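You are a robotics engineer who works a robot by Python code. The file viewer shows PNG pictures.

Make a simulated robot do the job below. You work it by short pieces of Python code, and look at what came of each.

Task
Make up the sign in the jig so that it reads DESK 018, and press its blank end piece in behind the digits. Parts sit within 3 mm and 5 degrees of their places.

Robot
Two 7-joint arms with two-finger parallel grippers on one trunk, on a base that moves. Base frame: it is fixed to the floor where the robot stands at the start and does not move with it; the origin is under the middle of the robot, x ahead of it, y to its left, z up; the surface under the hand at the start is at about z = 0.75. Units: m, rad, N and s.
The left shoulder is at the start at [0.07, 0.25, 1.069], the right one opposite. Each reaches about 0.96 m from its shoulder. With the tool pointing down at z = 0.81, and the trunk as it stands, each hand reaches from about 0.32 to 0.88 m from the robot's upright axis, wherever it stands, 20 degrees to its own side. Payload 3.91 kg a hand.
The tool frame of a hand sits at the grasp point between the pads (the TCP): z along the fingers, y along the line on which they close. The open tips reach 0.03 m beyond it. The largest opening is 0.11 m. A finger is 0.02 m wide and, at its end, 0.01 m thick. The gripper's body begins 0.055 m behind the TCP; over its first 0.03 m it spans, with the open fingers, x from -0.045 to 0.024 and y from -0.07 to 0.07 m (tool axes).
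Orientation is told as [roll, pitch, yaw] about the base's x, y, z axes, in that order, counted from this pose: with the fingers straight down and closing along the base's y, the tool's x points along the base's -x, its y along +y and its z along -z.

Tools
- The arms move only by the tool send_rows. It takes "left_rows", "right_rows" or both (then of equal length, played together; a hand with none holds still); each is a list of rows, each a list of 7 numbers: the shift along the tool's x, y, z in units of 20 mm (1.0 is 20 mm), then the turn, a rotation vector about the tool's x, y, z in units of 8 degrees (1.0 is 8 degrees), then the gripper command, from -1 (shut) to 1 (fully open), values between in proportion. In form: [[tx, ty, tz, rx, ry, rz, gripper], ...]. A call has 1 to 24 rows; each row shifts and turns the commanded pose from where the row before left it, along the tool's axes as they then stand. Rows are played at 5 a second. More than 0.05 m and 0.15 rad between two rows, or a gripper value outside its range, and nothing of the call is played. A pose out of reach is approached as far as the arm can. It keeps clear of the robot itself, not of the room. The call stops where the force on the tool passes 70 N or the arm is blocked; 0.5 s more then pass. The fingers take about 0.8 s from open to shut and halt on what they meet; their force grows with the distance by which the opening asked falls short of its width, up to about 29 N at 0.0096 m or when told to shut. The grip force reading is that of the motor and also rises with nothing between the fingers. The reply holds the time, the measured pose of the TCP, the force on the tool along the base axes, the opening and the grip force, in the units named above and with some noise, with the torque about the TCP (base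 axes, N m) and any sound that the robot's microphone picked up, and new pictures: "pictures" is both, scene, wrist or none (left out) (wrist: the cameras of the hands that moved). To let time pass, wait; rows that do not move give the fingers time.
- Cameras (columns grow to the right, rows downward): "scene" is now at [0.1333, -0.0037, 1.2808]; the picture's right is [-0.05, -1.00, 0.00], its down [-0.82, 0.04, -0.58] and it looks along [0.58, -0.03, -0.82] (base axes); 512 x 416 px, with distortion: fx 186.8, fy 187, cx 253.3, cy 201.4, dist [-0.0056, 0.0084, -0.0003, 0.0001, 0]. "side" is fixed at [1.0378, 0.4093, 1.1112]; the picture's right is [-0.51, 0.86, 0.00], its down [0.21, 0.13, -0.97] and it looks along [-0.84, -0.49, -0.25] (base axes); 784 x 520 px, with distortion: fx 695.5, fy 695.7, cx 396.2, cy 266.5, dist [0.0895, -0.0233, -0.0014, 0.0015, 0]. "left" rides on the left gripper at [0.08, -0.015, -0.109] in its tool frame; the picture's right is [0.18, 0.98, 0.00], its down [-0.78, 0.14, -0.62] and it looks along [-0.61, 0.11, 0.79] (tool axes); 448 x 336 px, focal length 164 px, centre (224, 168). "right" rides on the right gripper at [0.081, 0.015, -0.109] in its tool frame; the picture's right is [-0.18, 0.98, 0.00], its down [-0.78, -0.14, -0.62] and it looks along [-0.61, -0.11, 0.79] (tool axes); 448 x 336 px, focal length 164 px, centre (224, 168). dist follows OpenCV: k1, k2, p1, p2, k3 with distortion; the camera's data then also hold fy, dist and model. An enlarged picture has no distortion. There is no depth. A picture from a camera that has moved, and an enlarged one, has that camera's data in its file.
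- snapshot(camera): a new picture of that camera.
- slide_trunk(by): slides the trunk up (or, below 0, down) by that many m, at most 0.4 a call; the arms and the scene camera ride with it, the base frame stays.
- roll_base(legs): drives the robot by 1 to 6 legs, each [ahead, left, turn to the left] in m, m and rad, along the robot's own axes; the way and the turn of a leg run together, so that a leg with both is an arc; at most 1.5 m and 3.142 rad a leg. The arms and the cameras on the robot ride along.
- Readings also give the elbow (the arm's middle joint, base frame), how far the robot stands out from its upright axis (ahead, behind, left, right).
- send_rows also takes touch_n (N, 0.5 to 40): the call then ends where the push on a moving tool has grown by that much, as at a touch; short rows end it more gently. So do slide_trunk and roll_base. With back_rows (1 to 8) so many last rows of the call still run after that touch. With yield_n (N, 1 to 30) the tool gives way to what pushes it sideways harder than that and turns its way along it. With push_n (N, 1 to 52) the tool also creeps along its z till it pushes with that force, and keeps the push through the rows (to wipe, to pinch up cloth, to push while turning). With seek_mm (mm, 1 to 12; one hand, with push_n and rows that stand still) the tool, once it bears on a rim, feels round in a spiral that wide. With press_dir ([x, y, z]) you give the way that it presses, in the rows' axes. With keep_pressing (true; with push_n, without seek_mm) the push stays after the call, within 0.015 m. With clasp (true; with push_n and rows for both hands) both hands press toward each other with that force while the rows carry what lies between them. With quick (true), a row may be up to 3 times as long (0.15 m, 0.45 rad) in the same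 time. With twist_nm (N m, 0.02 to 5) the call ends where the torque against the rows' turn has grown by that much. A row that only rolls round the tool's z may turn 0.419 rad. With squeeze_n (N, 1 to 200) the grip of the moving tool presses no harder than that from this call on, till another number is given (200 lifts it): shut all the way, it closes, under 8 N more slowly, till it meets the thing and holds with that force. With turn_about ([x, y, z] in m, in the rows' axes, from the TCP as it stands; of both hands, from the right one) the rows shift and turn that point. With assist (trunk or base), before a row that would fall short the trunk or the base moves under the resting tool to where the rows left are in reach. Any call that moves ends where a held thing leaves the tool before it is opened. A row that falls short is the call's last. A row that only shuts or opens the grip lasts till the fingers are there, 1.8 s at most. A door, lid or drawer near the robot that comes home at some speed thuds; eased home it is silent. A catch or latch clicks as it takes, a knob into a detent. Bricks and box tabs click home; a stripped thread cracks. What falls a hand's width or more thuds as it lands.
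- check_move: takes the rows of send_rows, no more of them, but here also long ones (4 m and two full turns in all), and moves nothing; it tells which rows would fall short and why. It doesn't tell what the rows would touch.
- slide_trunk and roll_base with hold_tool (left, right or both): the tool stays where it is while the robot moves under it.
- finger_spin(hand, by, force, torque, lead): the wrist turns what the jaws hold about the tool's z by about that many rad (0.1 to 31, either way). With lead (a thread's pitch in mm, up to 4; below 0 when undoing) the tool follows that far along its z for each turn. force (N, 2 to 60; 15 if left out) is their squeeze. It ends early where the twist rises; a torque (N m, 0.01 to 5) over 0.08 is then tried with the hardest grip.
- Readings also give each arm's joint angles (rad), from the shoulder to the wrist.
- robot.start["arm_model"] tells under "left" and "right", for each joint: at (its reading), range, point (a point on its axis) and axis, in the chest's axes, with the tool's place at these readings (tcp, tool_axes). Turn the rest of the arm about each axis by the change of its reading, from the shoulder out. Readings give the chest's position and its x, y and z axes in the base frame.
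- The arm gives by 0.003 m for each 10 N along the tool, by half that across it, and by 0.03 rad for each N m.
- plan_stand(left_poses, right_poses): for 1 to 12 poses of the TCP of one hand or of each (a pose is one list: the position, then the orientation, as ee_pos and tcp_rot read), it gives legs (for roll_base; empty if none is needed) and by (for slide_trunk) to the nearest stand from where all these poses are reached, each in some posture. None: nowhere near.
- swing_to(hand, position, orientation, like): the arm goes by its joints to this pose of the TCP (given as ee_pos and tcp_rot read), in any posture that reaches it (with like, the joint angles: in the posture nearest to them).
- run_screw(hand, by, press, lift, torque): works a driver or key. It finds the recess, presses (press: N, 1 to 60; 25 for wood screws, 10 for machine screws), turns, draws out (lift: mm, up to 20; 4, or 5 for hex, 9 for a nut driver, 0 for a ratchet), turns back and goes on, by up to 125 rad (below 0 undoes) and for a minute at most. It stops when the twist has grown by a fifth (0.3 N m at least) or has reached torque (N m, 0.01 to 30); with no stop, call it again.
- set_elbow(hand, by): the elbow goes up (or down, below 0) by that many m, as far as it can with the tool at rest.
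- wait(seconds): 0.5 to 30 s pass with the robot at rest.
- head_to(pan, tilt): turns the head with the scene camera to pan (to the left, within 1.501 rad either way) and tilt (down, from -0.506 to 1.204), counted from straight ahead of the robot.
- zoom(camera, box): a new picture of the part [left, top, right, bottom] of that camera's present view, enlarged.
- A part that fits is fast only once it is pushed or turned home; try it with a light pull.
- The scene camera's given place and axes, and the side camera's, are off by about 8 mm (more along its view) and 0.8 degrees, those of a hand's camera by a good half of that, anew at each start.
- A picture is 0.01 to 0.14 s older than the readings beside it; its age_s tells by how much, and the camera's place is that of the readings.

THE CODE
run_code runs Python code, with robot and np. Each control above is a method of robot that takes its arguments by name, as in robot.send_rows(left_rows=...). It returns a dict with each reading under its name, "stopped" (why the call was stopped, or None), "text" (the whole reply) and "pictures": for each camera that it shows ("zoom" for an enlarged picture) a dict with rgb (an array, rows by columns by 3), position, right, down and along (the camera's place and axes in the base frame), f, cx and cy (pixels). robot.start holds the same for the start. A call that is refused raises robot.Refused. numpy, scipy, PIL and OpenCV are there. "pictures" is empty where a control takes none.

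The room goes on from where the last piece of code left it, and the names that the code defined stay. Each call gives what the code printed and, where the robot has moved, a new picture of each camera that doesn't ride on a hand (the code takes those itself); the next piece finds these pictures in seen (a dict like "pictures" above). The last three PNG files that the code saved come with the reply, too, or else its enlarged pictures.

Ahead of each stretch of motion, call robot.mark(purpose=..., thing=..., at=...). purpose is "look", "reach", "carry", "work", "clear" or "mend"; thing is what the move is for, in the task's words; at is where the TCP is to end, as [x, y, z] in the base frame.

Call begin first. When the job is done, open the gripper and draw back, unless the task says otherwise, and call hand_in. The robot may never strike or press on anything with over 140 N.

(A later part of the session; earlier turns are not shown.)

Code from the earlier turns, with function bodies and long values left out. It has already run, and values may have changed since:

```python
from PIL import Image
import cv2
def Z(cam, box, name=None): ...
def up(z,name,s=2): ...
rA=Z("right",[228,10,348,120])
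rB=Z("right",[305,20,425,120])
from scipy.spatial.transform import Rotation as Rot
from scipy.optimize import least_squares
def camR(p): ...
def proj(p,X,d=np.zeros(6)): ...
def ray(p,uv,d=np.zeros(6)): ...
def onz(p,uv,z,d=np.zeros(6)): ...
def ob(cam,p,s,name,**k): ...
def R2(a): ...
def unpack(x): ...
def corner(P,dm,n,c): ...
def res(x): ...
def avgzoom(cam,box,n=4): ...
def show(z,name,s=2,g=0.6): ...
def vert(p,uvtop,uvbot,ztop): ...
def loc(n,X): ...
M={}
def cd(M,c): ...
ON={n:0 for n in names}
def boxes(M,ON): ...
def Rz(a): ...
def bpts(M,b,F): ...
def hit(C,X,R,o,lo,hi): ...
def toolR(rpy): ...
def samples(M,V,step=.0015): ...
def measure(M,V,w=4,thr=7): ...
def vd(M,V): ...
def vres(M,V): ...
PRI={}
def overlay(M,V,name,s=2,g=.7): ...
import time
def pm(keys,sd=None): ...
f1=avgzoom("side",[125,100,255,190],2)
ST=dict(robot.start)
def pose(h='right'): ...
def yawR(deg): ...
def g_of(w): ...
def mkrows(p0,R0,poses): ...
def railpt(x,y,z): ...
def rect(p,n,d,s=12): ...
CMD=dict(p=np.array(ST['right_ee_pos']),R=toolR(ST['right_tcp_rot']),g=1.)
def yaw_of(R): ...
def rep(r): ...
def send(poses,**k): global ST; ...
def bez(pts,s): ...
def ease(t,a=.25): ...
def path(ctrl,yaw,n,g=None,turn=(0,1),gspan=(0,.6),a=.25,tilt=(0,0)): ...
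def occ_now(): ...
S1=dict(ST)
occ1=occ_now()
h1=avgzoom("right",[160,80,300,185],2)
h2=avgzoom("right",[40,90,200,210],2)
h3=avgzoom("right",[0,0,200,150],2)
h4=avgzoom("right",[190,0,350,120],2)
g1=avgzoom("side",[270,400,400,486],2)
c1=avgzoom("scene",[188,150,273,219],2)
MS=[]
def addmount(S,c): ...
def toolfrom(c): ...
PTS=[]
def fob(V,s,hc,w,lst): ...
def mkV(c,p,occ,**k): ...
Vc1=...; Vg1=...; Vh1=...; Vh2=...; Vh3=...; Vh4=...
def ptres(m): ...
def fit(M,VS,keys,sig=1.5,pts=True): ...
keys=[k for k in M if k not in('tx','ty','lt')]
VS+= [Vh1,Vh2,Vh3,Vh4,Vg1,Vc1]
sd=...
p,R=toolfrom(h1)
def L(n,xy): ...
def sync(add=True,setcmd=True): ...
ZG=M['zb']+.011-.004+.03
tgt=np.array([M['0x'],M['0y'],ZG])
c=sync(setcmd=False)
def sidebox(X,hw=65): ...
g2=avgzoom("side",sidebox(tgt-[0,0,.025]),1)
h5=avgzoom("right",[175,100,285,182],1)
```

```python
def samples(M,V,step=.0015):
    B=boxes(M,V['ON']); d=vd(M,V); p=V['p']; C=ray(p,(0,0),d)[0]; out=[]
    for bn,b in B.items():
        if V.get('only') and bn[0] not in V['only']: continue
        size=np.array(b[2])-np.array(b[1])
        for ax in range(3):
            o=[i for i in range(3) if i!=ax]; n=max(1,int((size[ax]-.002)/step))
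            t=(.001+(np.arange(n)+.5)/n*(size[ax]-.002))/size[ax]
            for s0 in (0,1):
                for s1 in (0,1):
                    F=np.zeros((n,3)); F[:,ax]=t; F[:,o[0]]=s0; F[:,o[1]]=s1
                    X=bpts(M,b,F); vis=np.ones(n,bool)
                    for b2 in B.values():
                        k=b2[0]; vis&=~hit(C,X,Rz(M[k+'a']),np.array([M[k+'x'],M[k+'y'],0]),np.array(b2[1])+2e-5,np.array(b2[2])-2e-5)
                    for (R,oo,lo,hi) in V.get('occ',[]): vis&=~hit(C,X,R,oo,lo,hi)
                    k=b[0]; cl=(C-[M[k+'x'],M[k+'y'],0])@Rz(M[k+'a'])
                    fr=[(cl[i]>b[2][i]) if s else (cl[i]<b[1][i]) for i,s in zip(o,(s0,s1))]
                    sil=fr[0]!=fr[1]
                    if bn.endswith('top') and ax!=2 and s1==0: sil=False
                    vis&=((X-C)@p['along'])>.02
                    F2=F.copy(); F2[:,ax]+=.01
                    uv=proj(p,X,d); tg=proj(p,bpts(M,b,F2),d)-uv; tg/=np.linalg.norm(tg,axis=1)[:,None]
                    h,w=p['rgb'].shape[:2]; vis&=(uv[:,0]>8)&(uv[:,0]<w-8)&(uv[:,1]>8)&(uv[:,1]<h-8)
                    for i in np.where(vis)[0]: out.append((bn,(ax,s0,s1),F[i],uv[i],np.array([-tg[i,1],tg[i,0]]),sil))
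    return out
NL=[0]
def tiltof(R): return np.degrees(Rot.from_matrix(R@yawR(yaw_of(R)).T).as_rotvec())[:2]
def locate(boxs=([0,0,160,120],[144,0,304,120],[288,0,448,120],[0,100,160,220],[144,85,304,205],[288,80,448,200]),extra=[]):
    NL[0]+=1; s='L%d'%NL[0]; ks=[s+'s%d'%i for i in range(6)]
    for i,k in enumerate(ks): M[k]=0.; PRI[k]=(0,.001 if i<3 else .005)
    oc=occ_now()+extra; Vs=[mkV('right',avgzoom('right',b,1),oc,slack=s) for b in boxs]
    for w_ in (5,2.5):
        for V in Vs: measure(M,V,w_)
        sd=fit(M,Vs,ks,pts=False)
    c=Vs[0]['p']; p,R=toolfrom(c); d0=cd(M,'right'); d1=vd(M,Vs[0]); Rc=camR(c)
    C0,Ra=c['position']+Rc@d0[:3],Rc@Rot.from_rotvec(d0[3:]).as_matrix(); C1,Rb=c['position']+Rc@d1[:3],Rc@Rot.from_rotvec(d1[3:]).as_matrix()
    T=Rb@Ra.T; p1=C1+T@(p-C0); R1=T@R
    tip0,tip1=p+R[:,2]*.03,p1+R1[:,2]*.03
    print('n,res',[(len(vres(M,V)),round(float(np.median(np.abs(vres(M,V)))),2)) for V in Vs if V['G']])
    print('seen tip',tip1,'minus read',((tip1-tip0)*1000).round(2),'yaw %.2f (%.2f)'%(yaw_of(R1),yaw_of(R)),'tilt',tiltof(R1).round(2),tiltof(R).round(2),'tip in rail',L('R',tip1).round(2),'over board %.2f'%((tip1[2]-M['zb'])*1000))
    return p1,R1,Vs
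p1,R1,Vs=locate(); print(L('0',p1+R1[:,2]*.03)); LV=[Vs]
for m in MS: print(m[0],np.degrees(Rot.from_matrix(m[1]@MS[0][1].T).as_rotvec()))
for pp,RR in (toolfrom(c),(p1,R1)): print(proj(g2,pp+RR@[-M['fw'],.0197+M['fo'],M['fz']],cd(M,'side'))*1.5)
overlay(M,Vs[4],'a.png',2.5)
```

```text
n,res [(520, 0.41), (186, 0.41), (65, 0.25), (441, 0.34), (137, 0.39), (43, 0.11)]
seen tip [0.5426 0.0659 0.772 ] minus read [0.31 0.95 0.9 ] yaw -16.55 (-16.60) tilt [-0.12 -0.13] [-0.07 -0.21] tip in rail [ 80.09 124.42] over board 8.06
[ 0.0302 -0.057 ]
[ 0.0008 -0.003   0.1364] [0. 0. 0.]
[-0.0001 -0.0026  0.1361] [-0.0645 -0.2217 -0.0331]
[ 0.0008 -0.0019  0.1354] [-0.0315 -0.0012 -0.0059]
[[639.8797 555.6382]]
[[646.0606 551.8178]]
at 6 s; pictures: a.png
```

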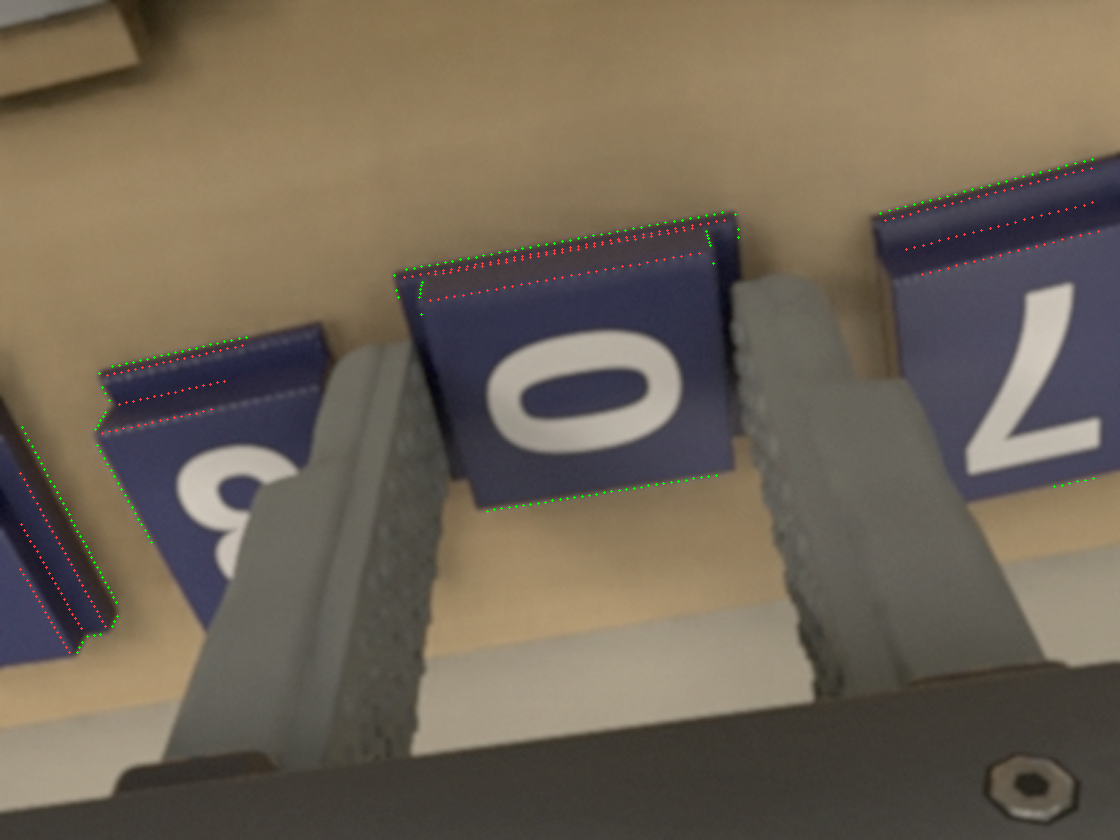

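```python
def crop(z,uv,s=8,h=24,g=.6):
    u,v=int(uv[0])-h,int(uv[1])-h; a=np.pad(z['rgb'],((50,50),(50,50),(0,0)))[v+50:v+50+2*h,u+50:u+50+2*h]; a=(255*(np.clip(a,0,255)/255.)**g).astype(np.uint8)
    a=cv2.resize(a,None,fx=s,fy=s,interpolation=cv2.INTER_CUBIC); cv2.drawMarker(a,(int((uv[0]-u)*s),int((uv[1]-v)*s)),(255,0,0),cv2.MARKER_CROSS,9,1); return a
def toolm(m,hV):
    c=hV['p']
    if '_t' not in c or c['_n']!=len(MS): c['_t']=toolfrom(c); c['_n']=len(MS)
    p,R=c['_t']; d0=cd(m,'right'); d1=vd(m,hV); Rc=camR(c)
    C0,Ra=c['position']+Rc@d0[:3],Rc@Rot.from_rotvec(d0[3:]).as_matrix(); C1,Rb=c['position']+Rc@d1[:3],Rc@Rot.from_rotvec(d1[3:]).as_matrix()
    T=Rb@Ra.T; return C1+T@(p-C0),T@R
def ptres(m):
    r=[]
    for V,hV,w,sx,sy,uv in PTS:
        p,R=toolm(m,hV); r+=list(proj(V['p'],p+R@[sx*m['fw'],sy*(w/2+m['fo']),m['fz']],vd(m,V))[0]-uv)
    return np.array(r)
def slack(s,sp=.0006,sr=.003):
    for i in range(6): M.setdefault(s+'s%d'%i,0.); PRI[s+'s%d'%i]=(0,sp if i<3 else sr)
    return s
for V in VS:
    if V['p'] is rA or V['p'] is rB: V['slack']=slack('H0')
for V in (Vh1,Vh2,Vh3,Vh4): V['slack']=slack('H1')
Vc1['slack']=slack('C1'); slack('L1')
VrA=[V for V in VS if V['p'] is rA][0]
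PTS=[(V,Vh1 if hc is h1 else VrA,w,sx,sy,uv) for V,hc,w,sx,sy,uv in PTS]
Vg2=mkV('side',g2,occ_now()); fob(Vg2,1.5,Vs[4],.0394,[(-1,1,(643,555))])
c2=avgzoom("scene",[188,150,273,219],2); show(c2,'b.png',3)
cr=[crop(V['p'],uv) for V,hV,w,sx,sy,uv in PTS]; cr+= [cr[0]*0]*(15-len(cr))
Image.fromarray(np.vstack([np.hstack(cr[i:i+5]) for i in (0,5,10)])).save('a.png')
```

```text
at 6 s; pictures: b.png, a.png
```

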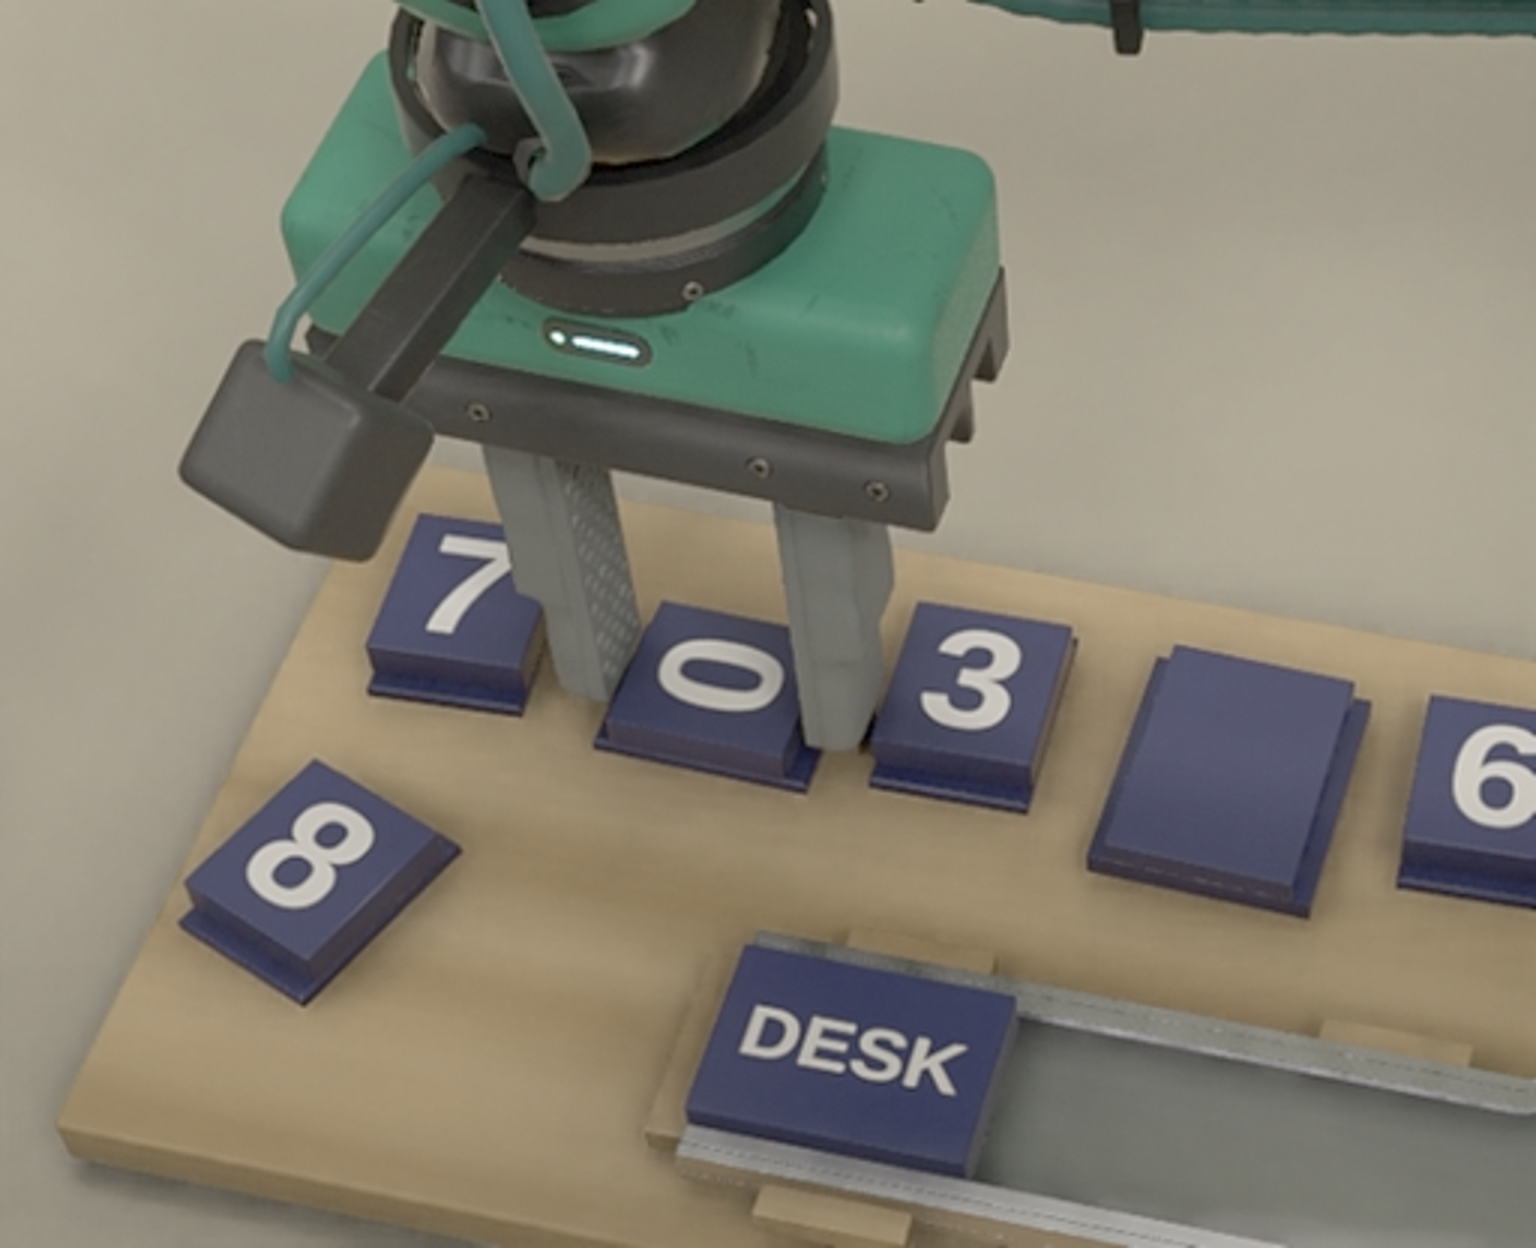

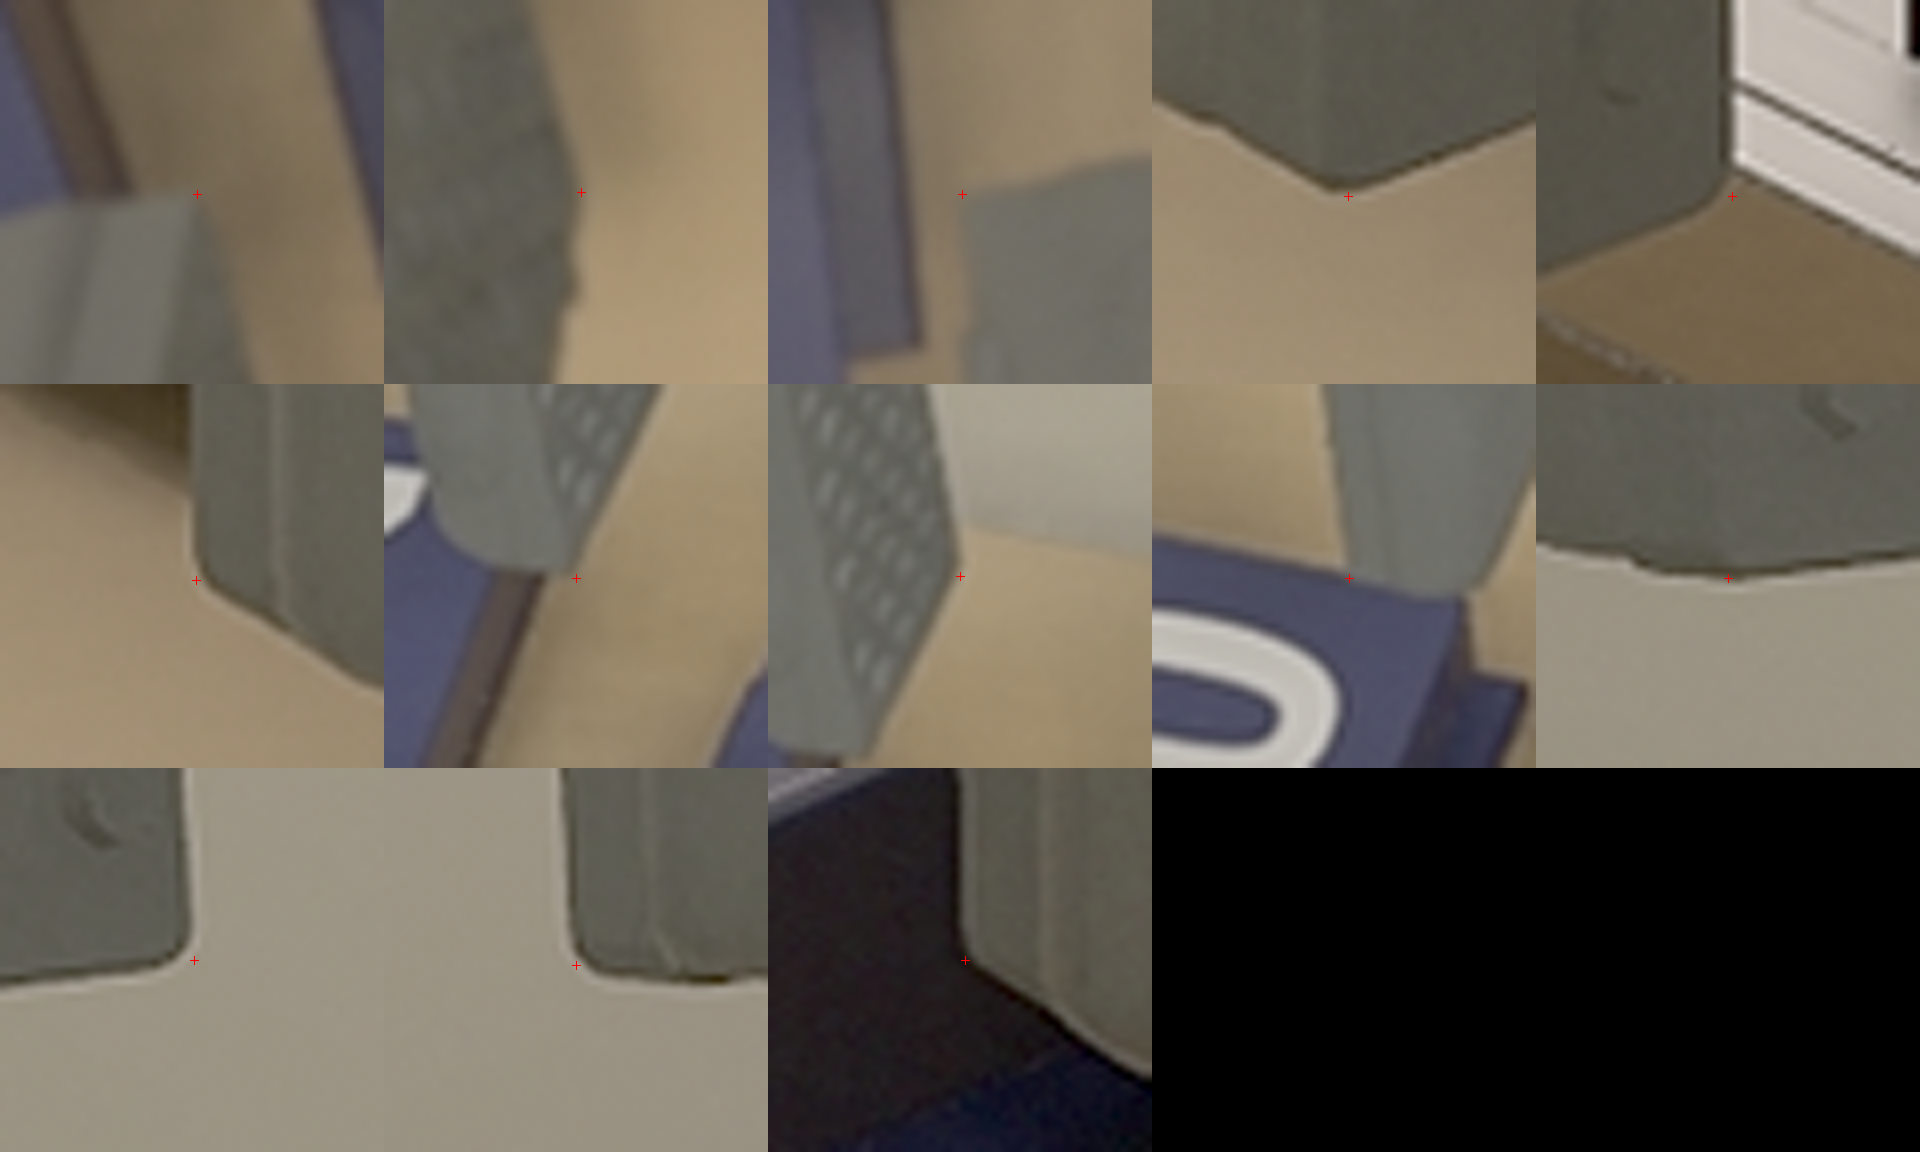

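```python
Vc2=mkV('scene',c2,occ_now(),slack=slack('C2')); fob(Vc2,3,Vs[4],.0394,[(1,1,(609,703)),(1,-1,(806,745))])
print(c1['position'],c2['position'])
VS+=Vs+[Vg2,Vc2]
for V in VS: V['step']=.003
def allkeys(): return [k for k in M if k not in('tx','ty','lt')]
t0=time.time()
for w_ in (3,2):
    for V in VS: measure(M,V,w_)
    sd=fit(M,VS,allkeys(),sig=1.2); print(time.time()-t0,[round(float(np.median(np.abs(vres(M,V)))),2) for V in VS])
pm(allkeys(),sd); print(ptres(M).round(1))
p1,R1=toolm(M,Vs[4]); tip=p1+R1[:,2]*M['fz']; print(L('0',tip),tip[2]-M['zb'],tiltof(R1),yaw_of(R1))
```

```text
[ 0.1338 -0.0024  1.2797] [ 0.1338 -0.0024  1.2797]
19.30891489982605 [0.24, 0.13, 0.28, 0.31, 0.28, 0.69, 0.27, 0.21, 0.55, 0.28, 0.29, 0.26, 0.14, 0.29, 0.53, 0.18, 0.19, 0.15, 0.31, 0.19, 0.13, 0.29, 0.34, 0.09, 0.17, 0.13]
38.4372022151947 [0.32, 0.2, 0.37, 0.28, 0.27, 0.4, 0.2, 0.26, 0.43, 0.3, 0.33, 0.26, 0.14, 0.29, 0.5, 0.18, 0.16, 0.18, 0.33, 0.29, 0.14, 0.29, 0.3, 0.23, 0.16, 0.2]
7x 566.99(0.47), 7y 116.56(0.48), 7a -11.96(0.17), 0x 542.88(0.43), 0y 65.54(0.44), 0a -16.67(0.15), 3x 540.22(0.42), 3y 16.29(0.42), 3a -14.01(0.17), Bx 518.97(0.42), By -33.33(0.41), Ba -17.10(0.14), 6x 513.36(0.44), 6y -84.02(0.43), 6a -12.94(0.20), 1x 503.13(0.48), 1y -136.84(0.48), 1a -26.24(0.25), 8x 501.60(0.48), 8y 140.29(0.50), 8a -36.72(0.15), Dx 452.88(0.44), Dy 37.76(0.42), Da -15.03(0.15), Rx 433.66(0.46), Ry -33.78(0.42), Ra -14.99(0.10), zb 764.31(0.65), tv 35.62(0.09), tu 31.39(0.09), H 10.84(0.04), fv 43.70(0.10), fu 31.56(0.08), fh 2.47(0.07), bL 50.64(0.16), bv 36.06(0.16), bH 10.92(0.07), bfv 43.11(0.13), bfL 50.40(0.16), bfh 6.05(0.12), RL 199.39(0.40), RW 49.77(0.10), Ri 45.02(0.09), ft 2.67(0.03), RH 8.83(0.03), li 37.28(0.08), ly -47.20(0.19), du 51.23(0.16), dv 36.56(0.10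), dH 13.75(0.07), scene0 6.27(1.13), scene1 6.23(0.88), scene2 -11.07(1.25), scene3 -1.46(1.11), scene4 -8.82(1.64), scene5 -15.44(1.43), side0 1.54(1.22), side1 1.83(0.66), side2 10.52(1.44), side3 9.89(0.36), side4 5.77(1.69), side5 -5.89(0.49), right0 -2.91(0.25), right1 4.57(0.41), right2 10.09(0.49), right3 -2.55(1.76), right4 2.64(1.50), right5 6.45(1.71), left0 3.92(1.00), left1 -1.52(1.28), left2 0.27(1.18), left3 0.72(2.56), left4 5.35(2.12), left5 0.63(1.87), fw 9.56(0.08), fz 29.93(0.49), fo 0.55(0.10), L1s0 0.57(0.39), L1s1 0.98(0.41), L1s2 -0.55(0.39), L1s3 0.88(1.80), L1s4 -0.02(1.41), L1s5 -0.80(1.53), H0s0 -0.28(0.49), H0s1 -0.85(0.48), H0s2 0.23(0.47), H0s3 -0.38(1.75), H0s4 2.06(1.38), H0s5 2.20(1.48), H1s0 -0.09(0.40), H1s1 0.07(0.40), H1s2 0.36(0.37), H1s3 -1.08(1.83), H1s4 -1.18(1.46), H1s5 -0.80(1.54), C1s0 0.07(0.54), C1s1 0.02(0.52), C1s2 -0.27(0.40), C1s3 -0.12(0.84), C1s4 0.02(0.84), C1s5 0.33(0.68), C2s0 0.10(0.55), C2s1 -0.01(0.52), C2s2 -0.28(0.40), C2s3 -0.08(0.84), C2s4 -0.01(0.85), C2s5 0.26(0.69)
[ 0.5 -0.4  0.2 -0.5 -1.   0.2 -1.3  0.2 -0.2  0.3  0.7  0.8 -0.5  0.1  0.3 -1.1 -0.3  0.2  0.3 -0.2  0.3  0.1 -1.1 -0.3  0.9 -1.1 -0.1  0.   0.1
 -0.1]
[ 0.0178 -0.2641] 0.00779210208594161 [-0.0692 -0.1503] -16.562548128823313
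at 6 s; pictures: none, as the robot has not moved
```

```python
p=CMD['p']-[0,0,.0006]
r=send([(p,CMD['R'],CMD['g']),(p,CMD['R'],-1.)],squeeze_n=20)
c=sync(setcmd=False)
p1,R1,Vs=locate(); LV.append(Vs); print(L('0',p1+R1[:,2]*.03))
g3=avgzoom("side",sidebox(tgt-[0,0,.025]),1); h5=avgzoom("right",[175,100,285,182],1); show(g3,'a.png',1.5); show(h5,'b.png',2.5)
```

```text
t 7.1 stop None pos [0.5412, 0.0659, 0.7993] rot [ -0.23  -0.23 -16.73] F [0.8, 0.1, 0.6] T [0.01, 0.0, -0.05] w 0.0352 gf 19.8
   cmd [0.5426 0.066  0.8003] err mm [-1.4  -0.05 -1.01] q [1.464, 0.168, -1.635, 1.59, -1.684, 1.492, -1.421] chest [0.0039, 0.0007, 1.0672]
   > right joints allow a turn about the tool's z of: [4.538, -1.571]
tool [0.5419 0.0658 0.7999] yaw -16.55 tilt [-0.15 -0.12] vs cmd mm [-0.67 -0.11 -0.36] deg [-0.15 -0.12 -0.07] in rail [ 78.82 124.23]
n,res [(497, 0.36), (167, 0.32), (69, 0.15), (450, 0.29), (134, 0.59), (37, 0.18)]
seen tip [0.5412 0.066  0.7705] minus read [-0.81  0.27  0.55] yaw -16.63 (-16.55) tilt [-0.24 -0.06] [-0.15 -0.12] tip in rail [ 78.04 124.22] over board 6.19
[-1.7744 -0.0186]
at 7 s; pictures: scene, side, a.png, b.png
```

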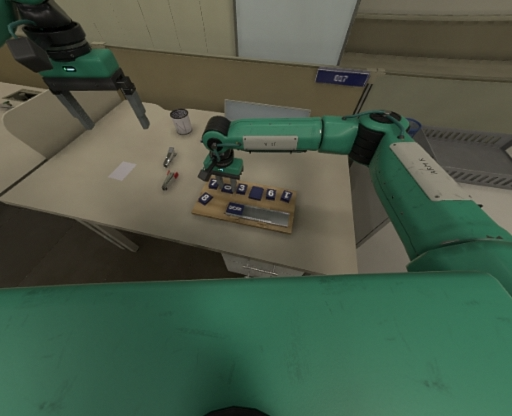

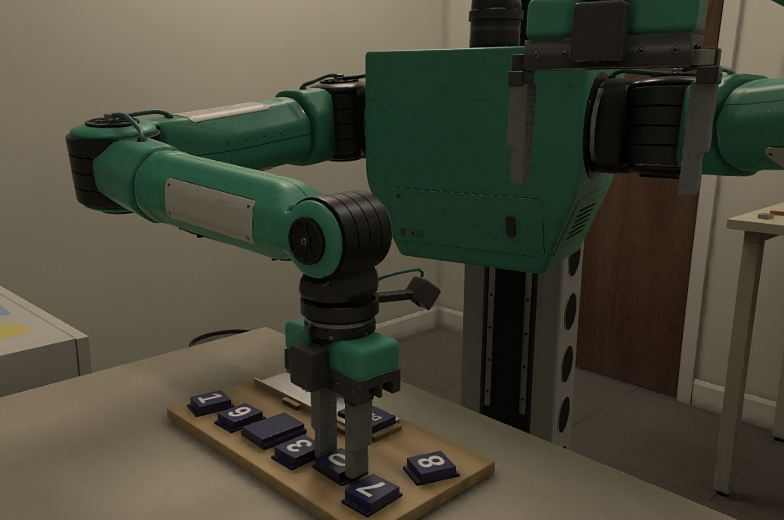

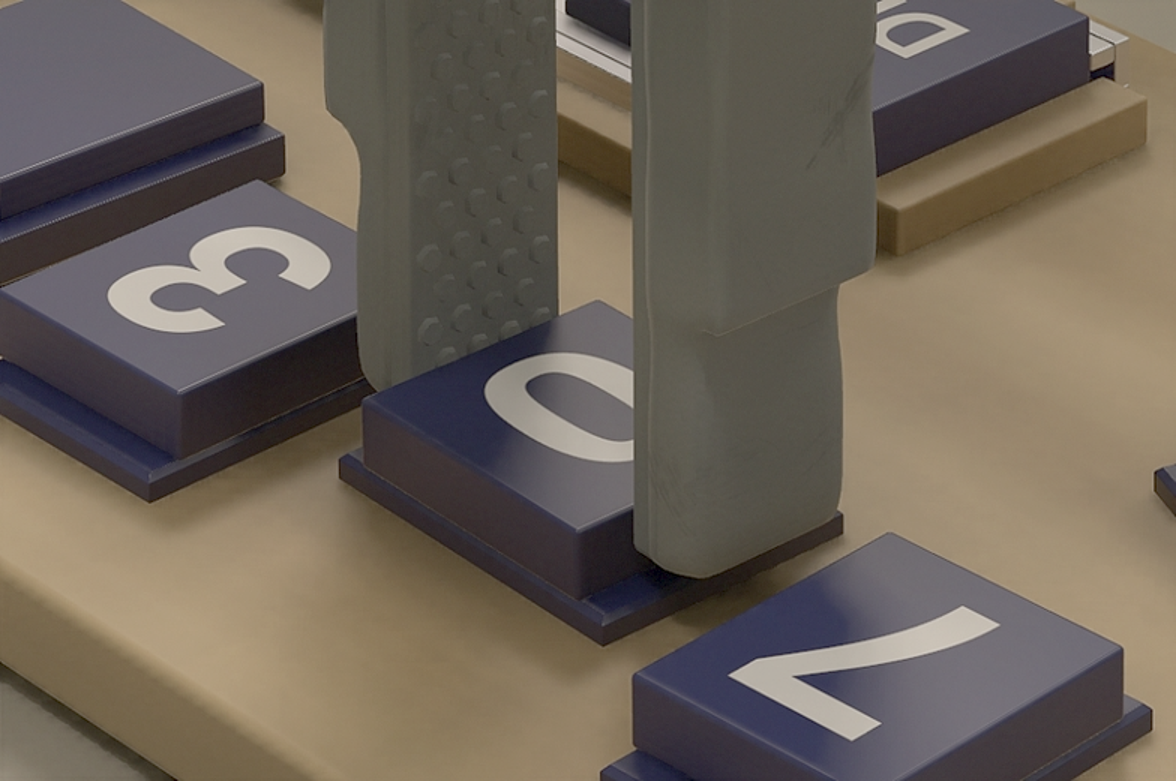

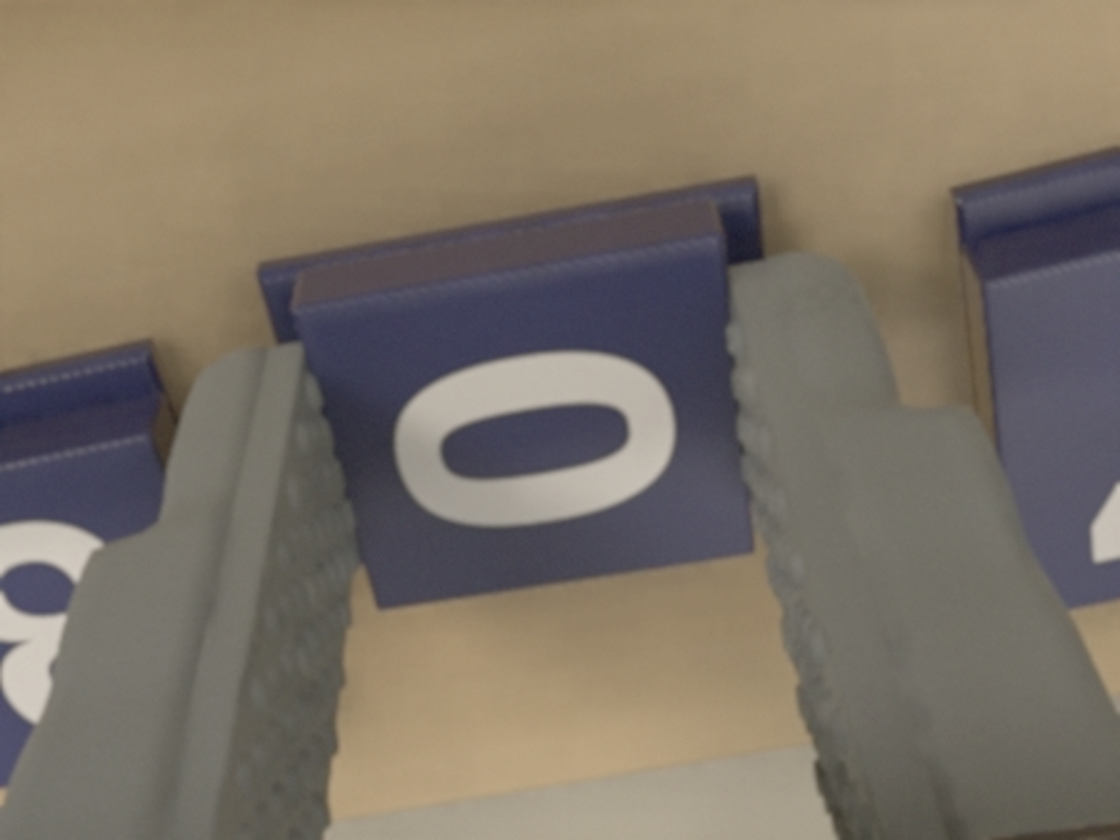

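```python
def hold(ps,n=2): return ps+[ps[-1]]*n
def chk(ps):
    rows=np.array(mkrows(CMD['p'],CMD['R'],ps)); print('rows',len(rows),'max step',np.linalg.norm(rows[:,:3],axis=1).max()*.02,np.linalg.norm(rows[:,3:6],axis=1).max()*np.radians(8))
    for p,R,g in ps[:5]+ps[-7:]: print('  ',((p-CMD['p'])*1000).round(1),((p-ps[-1][0])*1000).round(1),round(yaw_of(R),1),round(g,2))
def sstep(t): t=np.clip(t,0,1); return t*t*(3-2*t)
def arc(tgt,yaw,n,ztop,g=None,up=.3,dn=.3,h=(.13,.9),a=.25,gspan=(.2,.6)):
    p0=CMD['p']; y0=yaw_of(CMD['R']); t0=Rot.from_matrix(CMD['R']@yawR(y0).T).as_rotvec(); g=CMD['g'] if g is None else g; out=[]
    for i in range(1,n+1):
        t=i/n; s=ease((t-h[0])/(h[1]-h[0]),a); p=p0+(tgt-p0)*s
        p[2]=p0[2]+(ztop-p0[2])*sstep(t/up)+(tgt[2]-ztop)*sstep((t-1+dn)/dn); gg=np.clip((t-gspan[0])/(gspan[1]-gspan[0]),0,1)
        out.append((p,Rot.from_rotvec(t0*(1-s)).as_matrix()@yawR(y0+(yaw-y0)*s),float(CMD['g']+(g-CMD['g'])*gg)))
    return out
RA=np.degrees(M['Ra'])
robot.mark(purpose="carry",thing="digit tile 0",at=[float(v) for v in railpt(0,-.071,.803)])
ps=hold(arc(railpt(0,-.071,.8128),RA+90,20,.838)); chk(ps)
r=send(ps); ON['0']=None
c=sync(setcmd=False)
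def heldocc(hx=.02):
    p,R=pose(); return [(R,p,(-hx,-.025,.023),(hx,.025,.039))]
p1,R1,Vs=locate(extra=heldocc()); LV.append(Vs)
g4=avgzoom("side",sidebox(CMD['p']-[0,0,.035]),1); h5=avgzoom("right",[160,75,300,180],1); show(g4,'a.png',1.5); show(h5,'b.png',2.5); show(c,'c.png',2,.8)
```

```text
rows 22 max step 0.018271006406353665 0.13826212379657155
   [0.  0.  2.8] [127.3 168.3  -9.7] -16.5 -1.0
   [0.  0.  9.8] [127.3 168.3  -2.7] -16.5 -1.0
   [-0.2 -0.3 18.8] [127.1 168.    6.4] -16.3 -1.0
   [-2.8 -3.7 27.9] [124.5 164.6  15.4] -14.5 -1.0
   [ -8.2 -10.9  34.9] [119.  157.4  22.4] -10.6 -1.0
   [-121.6 -160.7   31.2] [ 5.7  7.6 18.7] 70.9 -1.0
   [-125.9 -166.4   25.1] [ 1.4  1.9 12.6] 74.0 -1.0
   [-127.3 -168.3   19. ] [0.  0.  6.5] 75.0 -1.0
   [-127.3 -168.3   14.4] [0.  0.  1.9] 75.0 -1.0
   [-127.3 -168.3   12.5] [0. 0. 0.] 75.0 -1.0
   [-127.3 -168.3   12.5] [0. 0. 0.] 75.0 -1.0
   [-127.3 -168.3   12.5] [0. 0. 0.] 75.0 -1.0
t 11.6 stop None pos [0.4128, -0.102, 0.8122] rot [-0.11  0.06 74.71] F [0.9, -0.5, -0.4] T [0.01, 0.0, -0.02] w 0.0352 gf 19.1
   cmd [ 0.4153 -0.1024  0.8128] err mm [-2.5   0.37 -0.6 ] q [1.518, 0.634, -1.703, 2.236, -1.712, 1.47, -2.833] chest [0.0035, 0.0006, 1.0629]
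   > right joints allow a turn about the tool's z of: [5.934, -0.175]
tool [ 0.4135 -0.1026  0.8122] yaw 74.72 tilt [-0.03 -0.08] vs cmd mm [-1.79 -0.24 -0.58] deg [-0.03 -0.08 -0.3 ] in rail [ -1.66 -71.69]
n,res [(69, 0.33), (119, 0.25), (127, 0.33)]
seen tip [ 0.4131 -0.1021  0.7826] minus read [-0.49  0.54  0.36] yaw 74.60 (74.72) tilt [-0.11 -0.16] [-0.03 -0.08] tip in rail [ -2.23 -71.3 ] over board 18.26
at 12 s; pictures: scene, side, a.png, b.png, c.png
```

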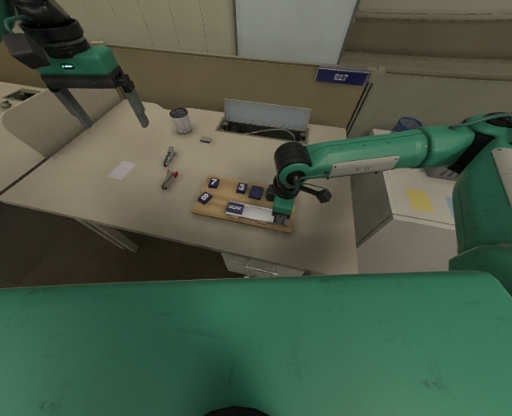

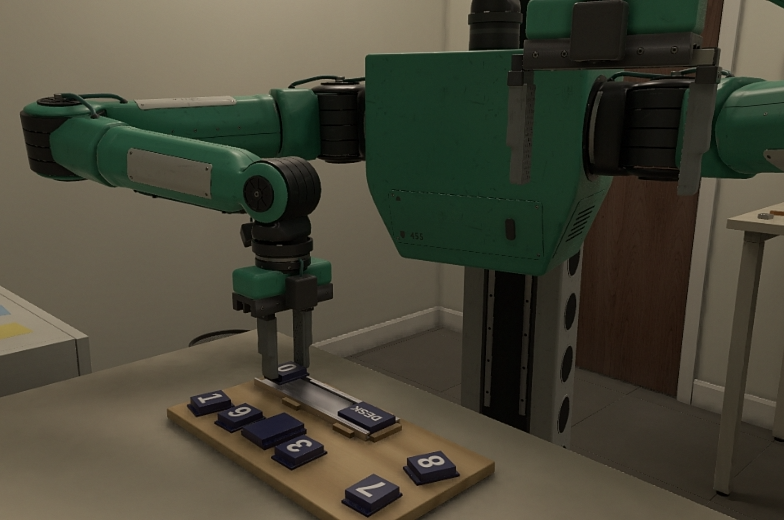

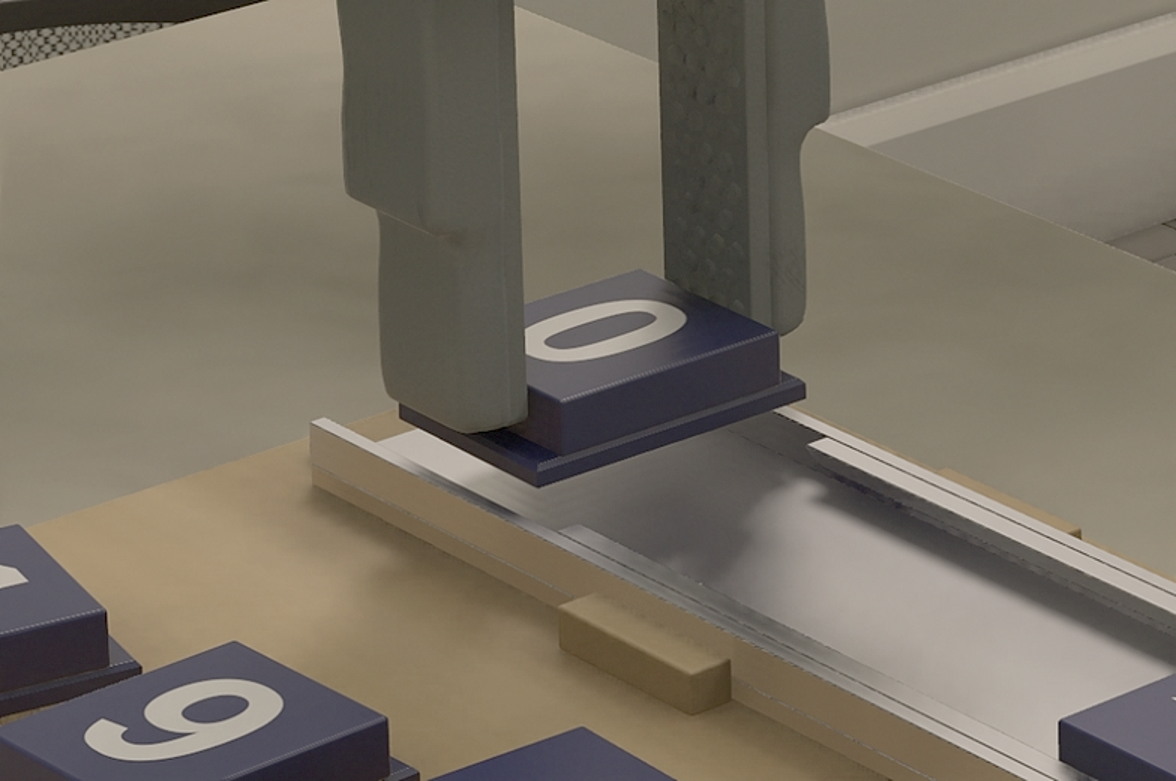

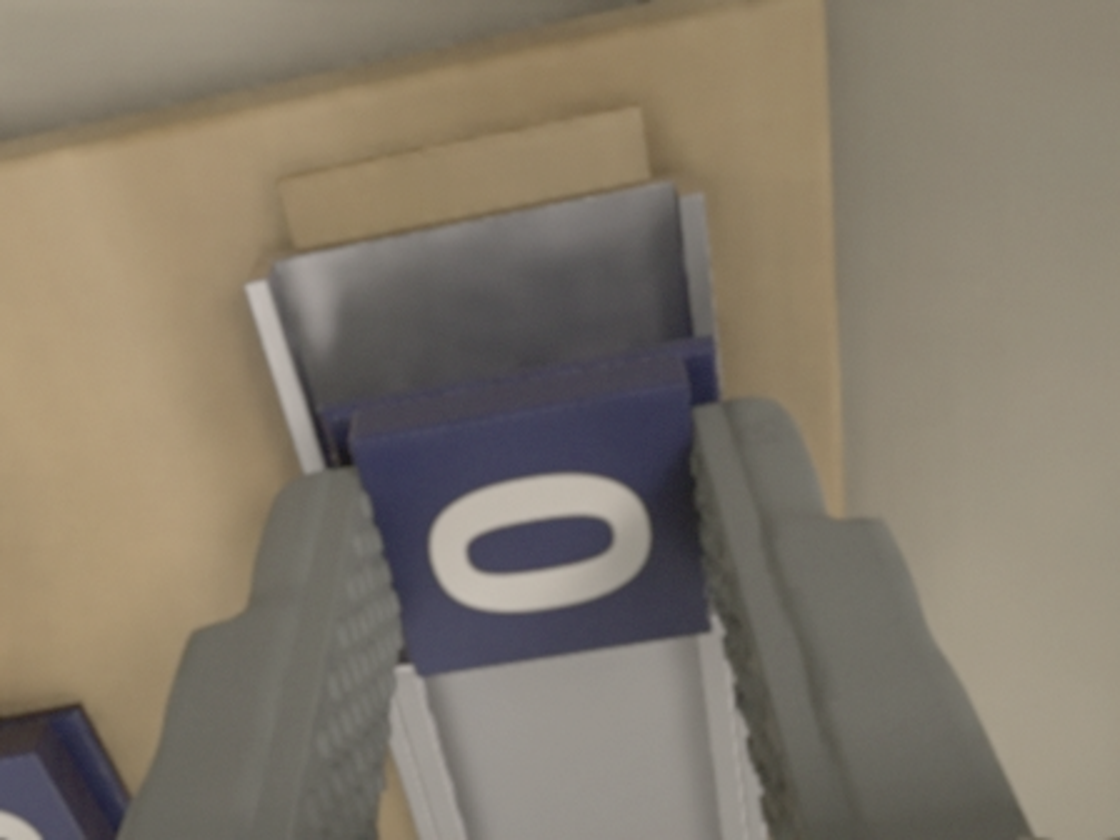

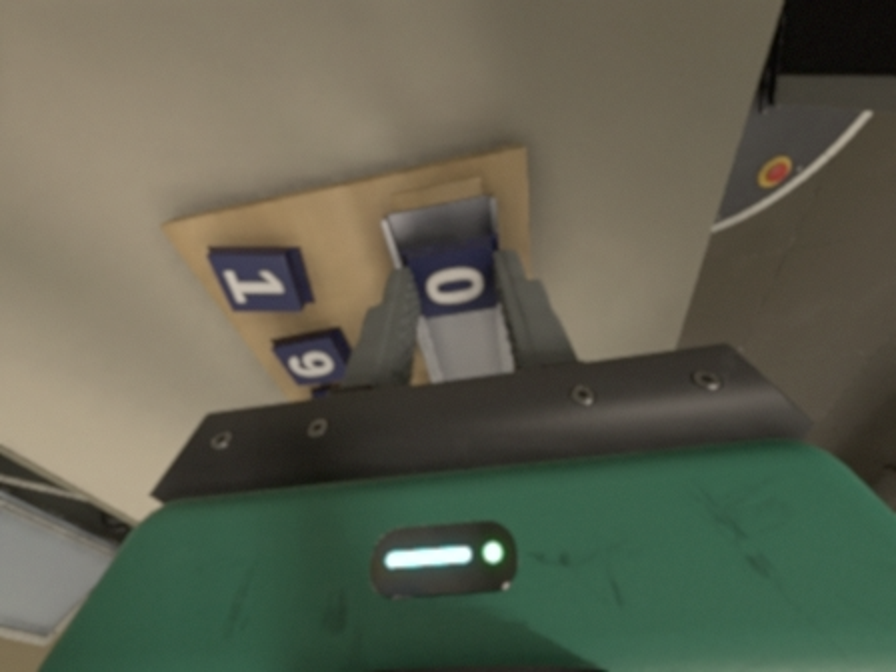

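```python
_boxes0=boxes
def boxes(M,ON):
    B=_boxes0(M,ON)
    for n in '018':
        if ON[n]:
            dz=np.array([0,0,M.get(n+'rz',0.)])
            for s in ('top','fl'): k,lo,hi=B[n+s]; B[n+s]=(k,np.array(lo)+dz,np.array(hi)+dz)
    return B
def occ_at(p,R,m=.0007):
    w=ST['right_grip_width']/2
    return [(R,p,(-.01-m,w-m,-.06),(.01+m,w+.011+m,.03+m)),(R,p,(-.01-m,-w-.011-m,-.06),(.01+m,-w+m,.03+m)),(R,p,(-.011,w,-.06),(.011,w+.018,.004)),(R,p,(-.011,-w-.018,-.06),(.011,-w,.004)),(R,p,(-.05,-.075,-.13),(.03,.075,-.05))]
def fit_tile(n,p1,R1,hV,views,init,zfree=True):
    k=n+'r'; M[k+'x'],M[k+'y'],M[k+'a'],M[k+'rz'[1:]]=init
    on=dict(ON); on[n]=1
    W=[dict(cam=c,p=p,ON=on,occ=occ_at(p1,R1),only=n,step=.0007,slack=hV['slack'] if c=='right' else None) for c,p in views]
    for w_ in (6,3,2):
        for V in W: measure(M,V,w_)
        sd=fit(M,W,[k+'x',k+'y',k+'a']+([k+'z'] if zfree else []),pts=False)
    print(n,'in rail',L('R',[M[k+'x'],M[k+'y']]).round(2),'ang %.2f'%np.degrees(M[k+'a']-M['Ra']),'z over floor %.2f'%(M[k+'z']*1000),[(len(vres(M,V)),round(float(np.median(np.abs(vres(M,V)))),2)) for V in W if V['G']])
    return W
q=p1+R1@[-.0012,0,.03]
W=fit_tile('0',p1,R1,Vs[4],[('right',h5),('side',g4)],(q[0],q[1],np.radians(yaw_of(R1)-90),q[2]-.0062-M['zb']-M['ft']))
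for V,nm,s in zip(W,'ab',(2.5,1.5)): V2=dict(V); V2['only']=None; overlay(M,V2,nm+'.png',s)
```

```text
0 in rail [ -2.22 -70.1 ] ang -0.48 z over floor 9.06 [(79, 0.12), (145, 0.07)]
at 12 s; pictures: a.png, b.png
```

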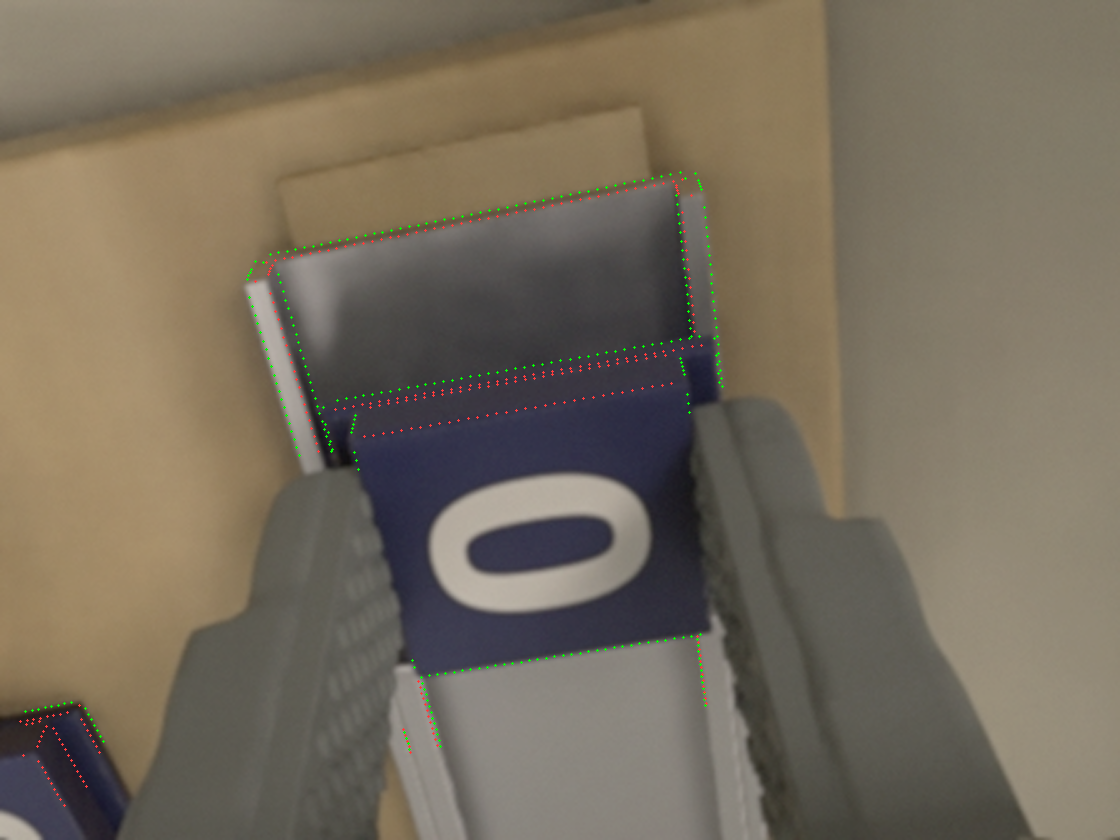

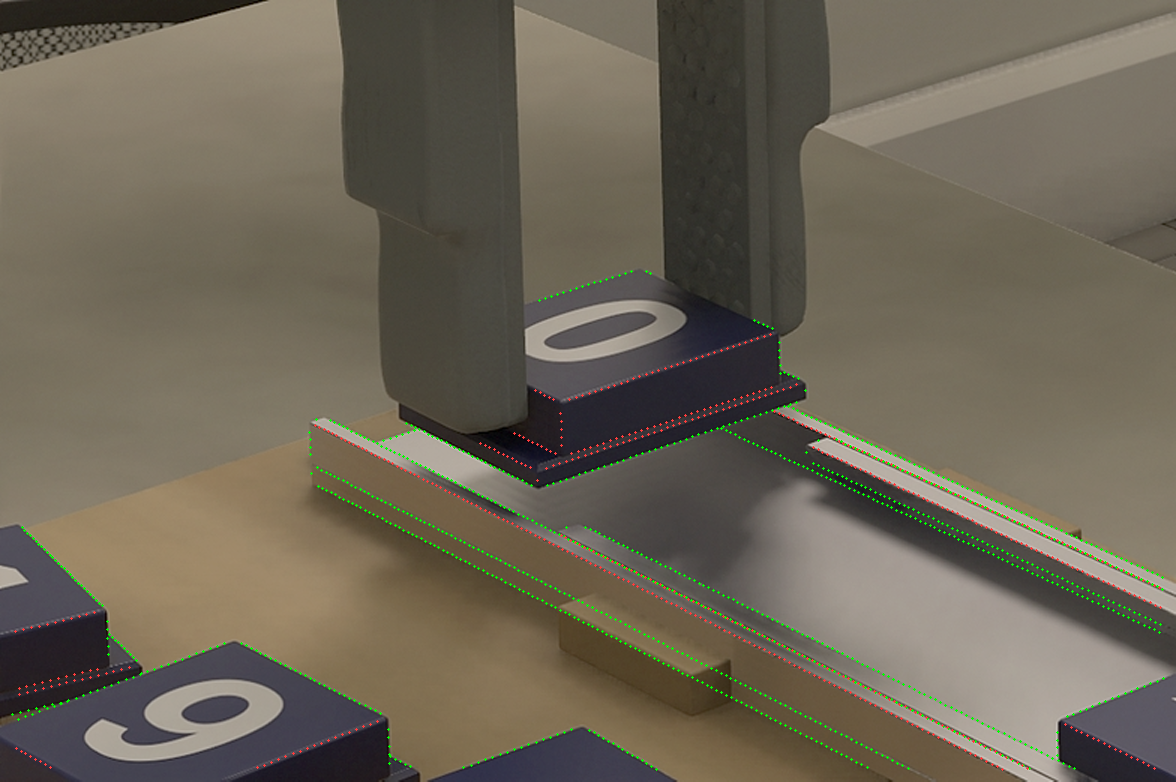

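```python
CMD['p'],CMD['R']=p1.copy(),R1.copy()
zf=p1[2]-M['0rz']; print('floor tcp z',zf)
Ry=yawR(RA+90.05); y=-.0712
ps=[(railpt(-.0008,y,p1[2]-.0004),Ry,-1.),(railpt(0,y,p1[2]-.001),Ry,-1.),(railpt(0,y,p1[2]-.002),Ry,-1.)]+[(railpt(0,y,zf+h),Ry,-1.) for h in (.0055,.004,.0025,.0011,.0002,.0002,.0002)]
r=send(ps,touch_n=4)
def look_tile(n,off,ang,tipH,hx=.02,draw=True):
    c=sync(setcmd=False); p1,R1,Vs=locate(extra=heldocc(hx)); LV.append(Vs)
    g=avgzoom("side",sidebox(p1-[0,0,.032]),1); h=avgzoom("right",[160,75,300,180],1); q=p1+R1@[off,0,.03]
    W=fit_tile(n,p1,R1,Vs[4],[('right',h),('side',g)],(q[0],q[1],np.radians(yaw_of(R1)+ang),q[2]-tipH-M['zb']-M['ft']))
    if draw: show(g,'a.png',1.5); show(h,'b.png',2.5)
    return p1,R1,W
p1,R1,W=look_tile('0',-.0012,-90,.0065)
```

```text
floor tcp z 0.8035151128490159
t 13.8 stop None pos [0.4139, -0.1028, 0.805] rot [-0.11  0.   75.06] F [0.1, -0.1, -1.2] T [-0.02, -0.02, 0.03] w 0.0352 gf 19.3
   cmd [ 0.4153 -0.1026  0.8037] err mm [-1.35 -0.24  1.28] q [1.506, 0.635, -1.712, 2.227, -1.728, 1.463, -2.848] chest [0.0035, 0.0006, 1.0629]
   > right joints allow a turn about the tool's z of: [5.934, -0.175]
tool [ 0.4131 -0.1032  0.8043] yaw 75.11 tilt [-0.02  0.  ] vs cmd mm [-2.11 -0.6   0.6 ] deg [-0.02  0.    0.05] in rail [ -1.89 -72.32]
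n,res [(55, 0.23), (120, 0.22), (106, 0.24)]
seen tip [ 0.4149 -0.1029  0.7749] minus read [1.8  0.31 0.58] yaw 75.05 (75.11) tilt [-0.17 -0.31] [-0.02  0.  ] tip in rail [ -0.22 -71.57] over board 10.58
0 in rail [ -0.49 -70.7 ] ang 0.02 z over floor 1.55 [(75, 0.12), (41, 0.12)]
at 14 s; pictures: scene, side, a.png, b.png
```

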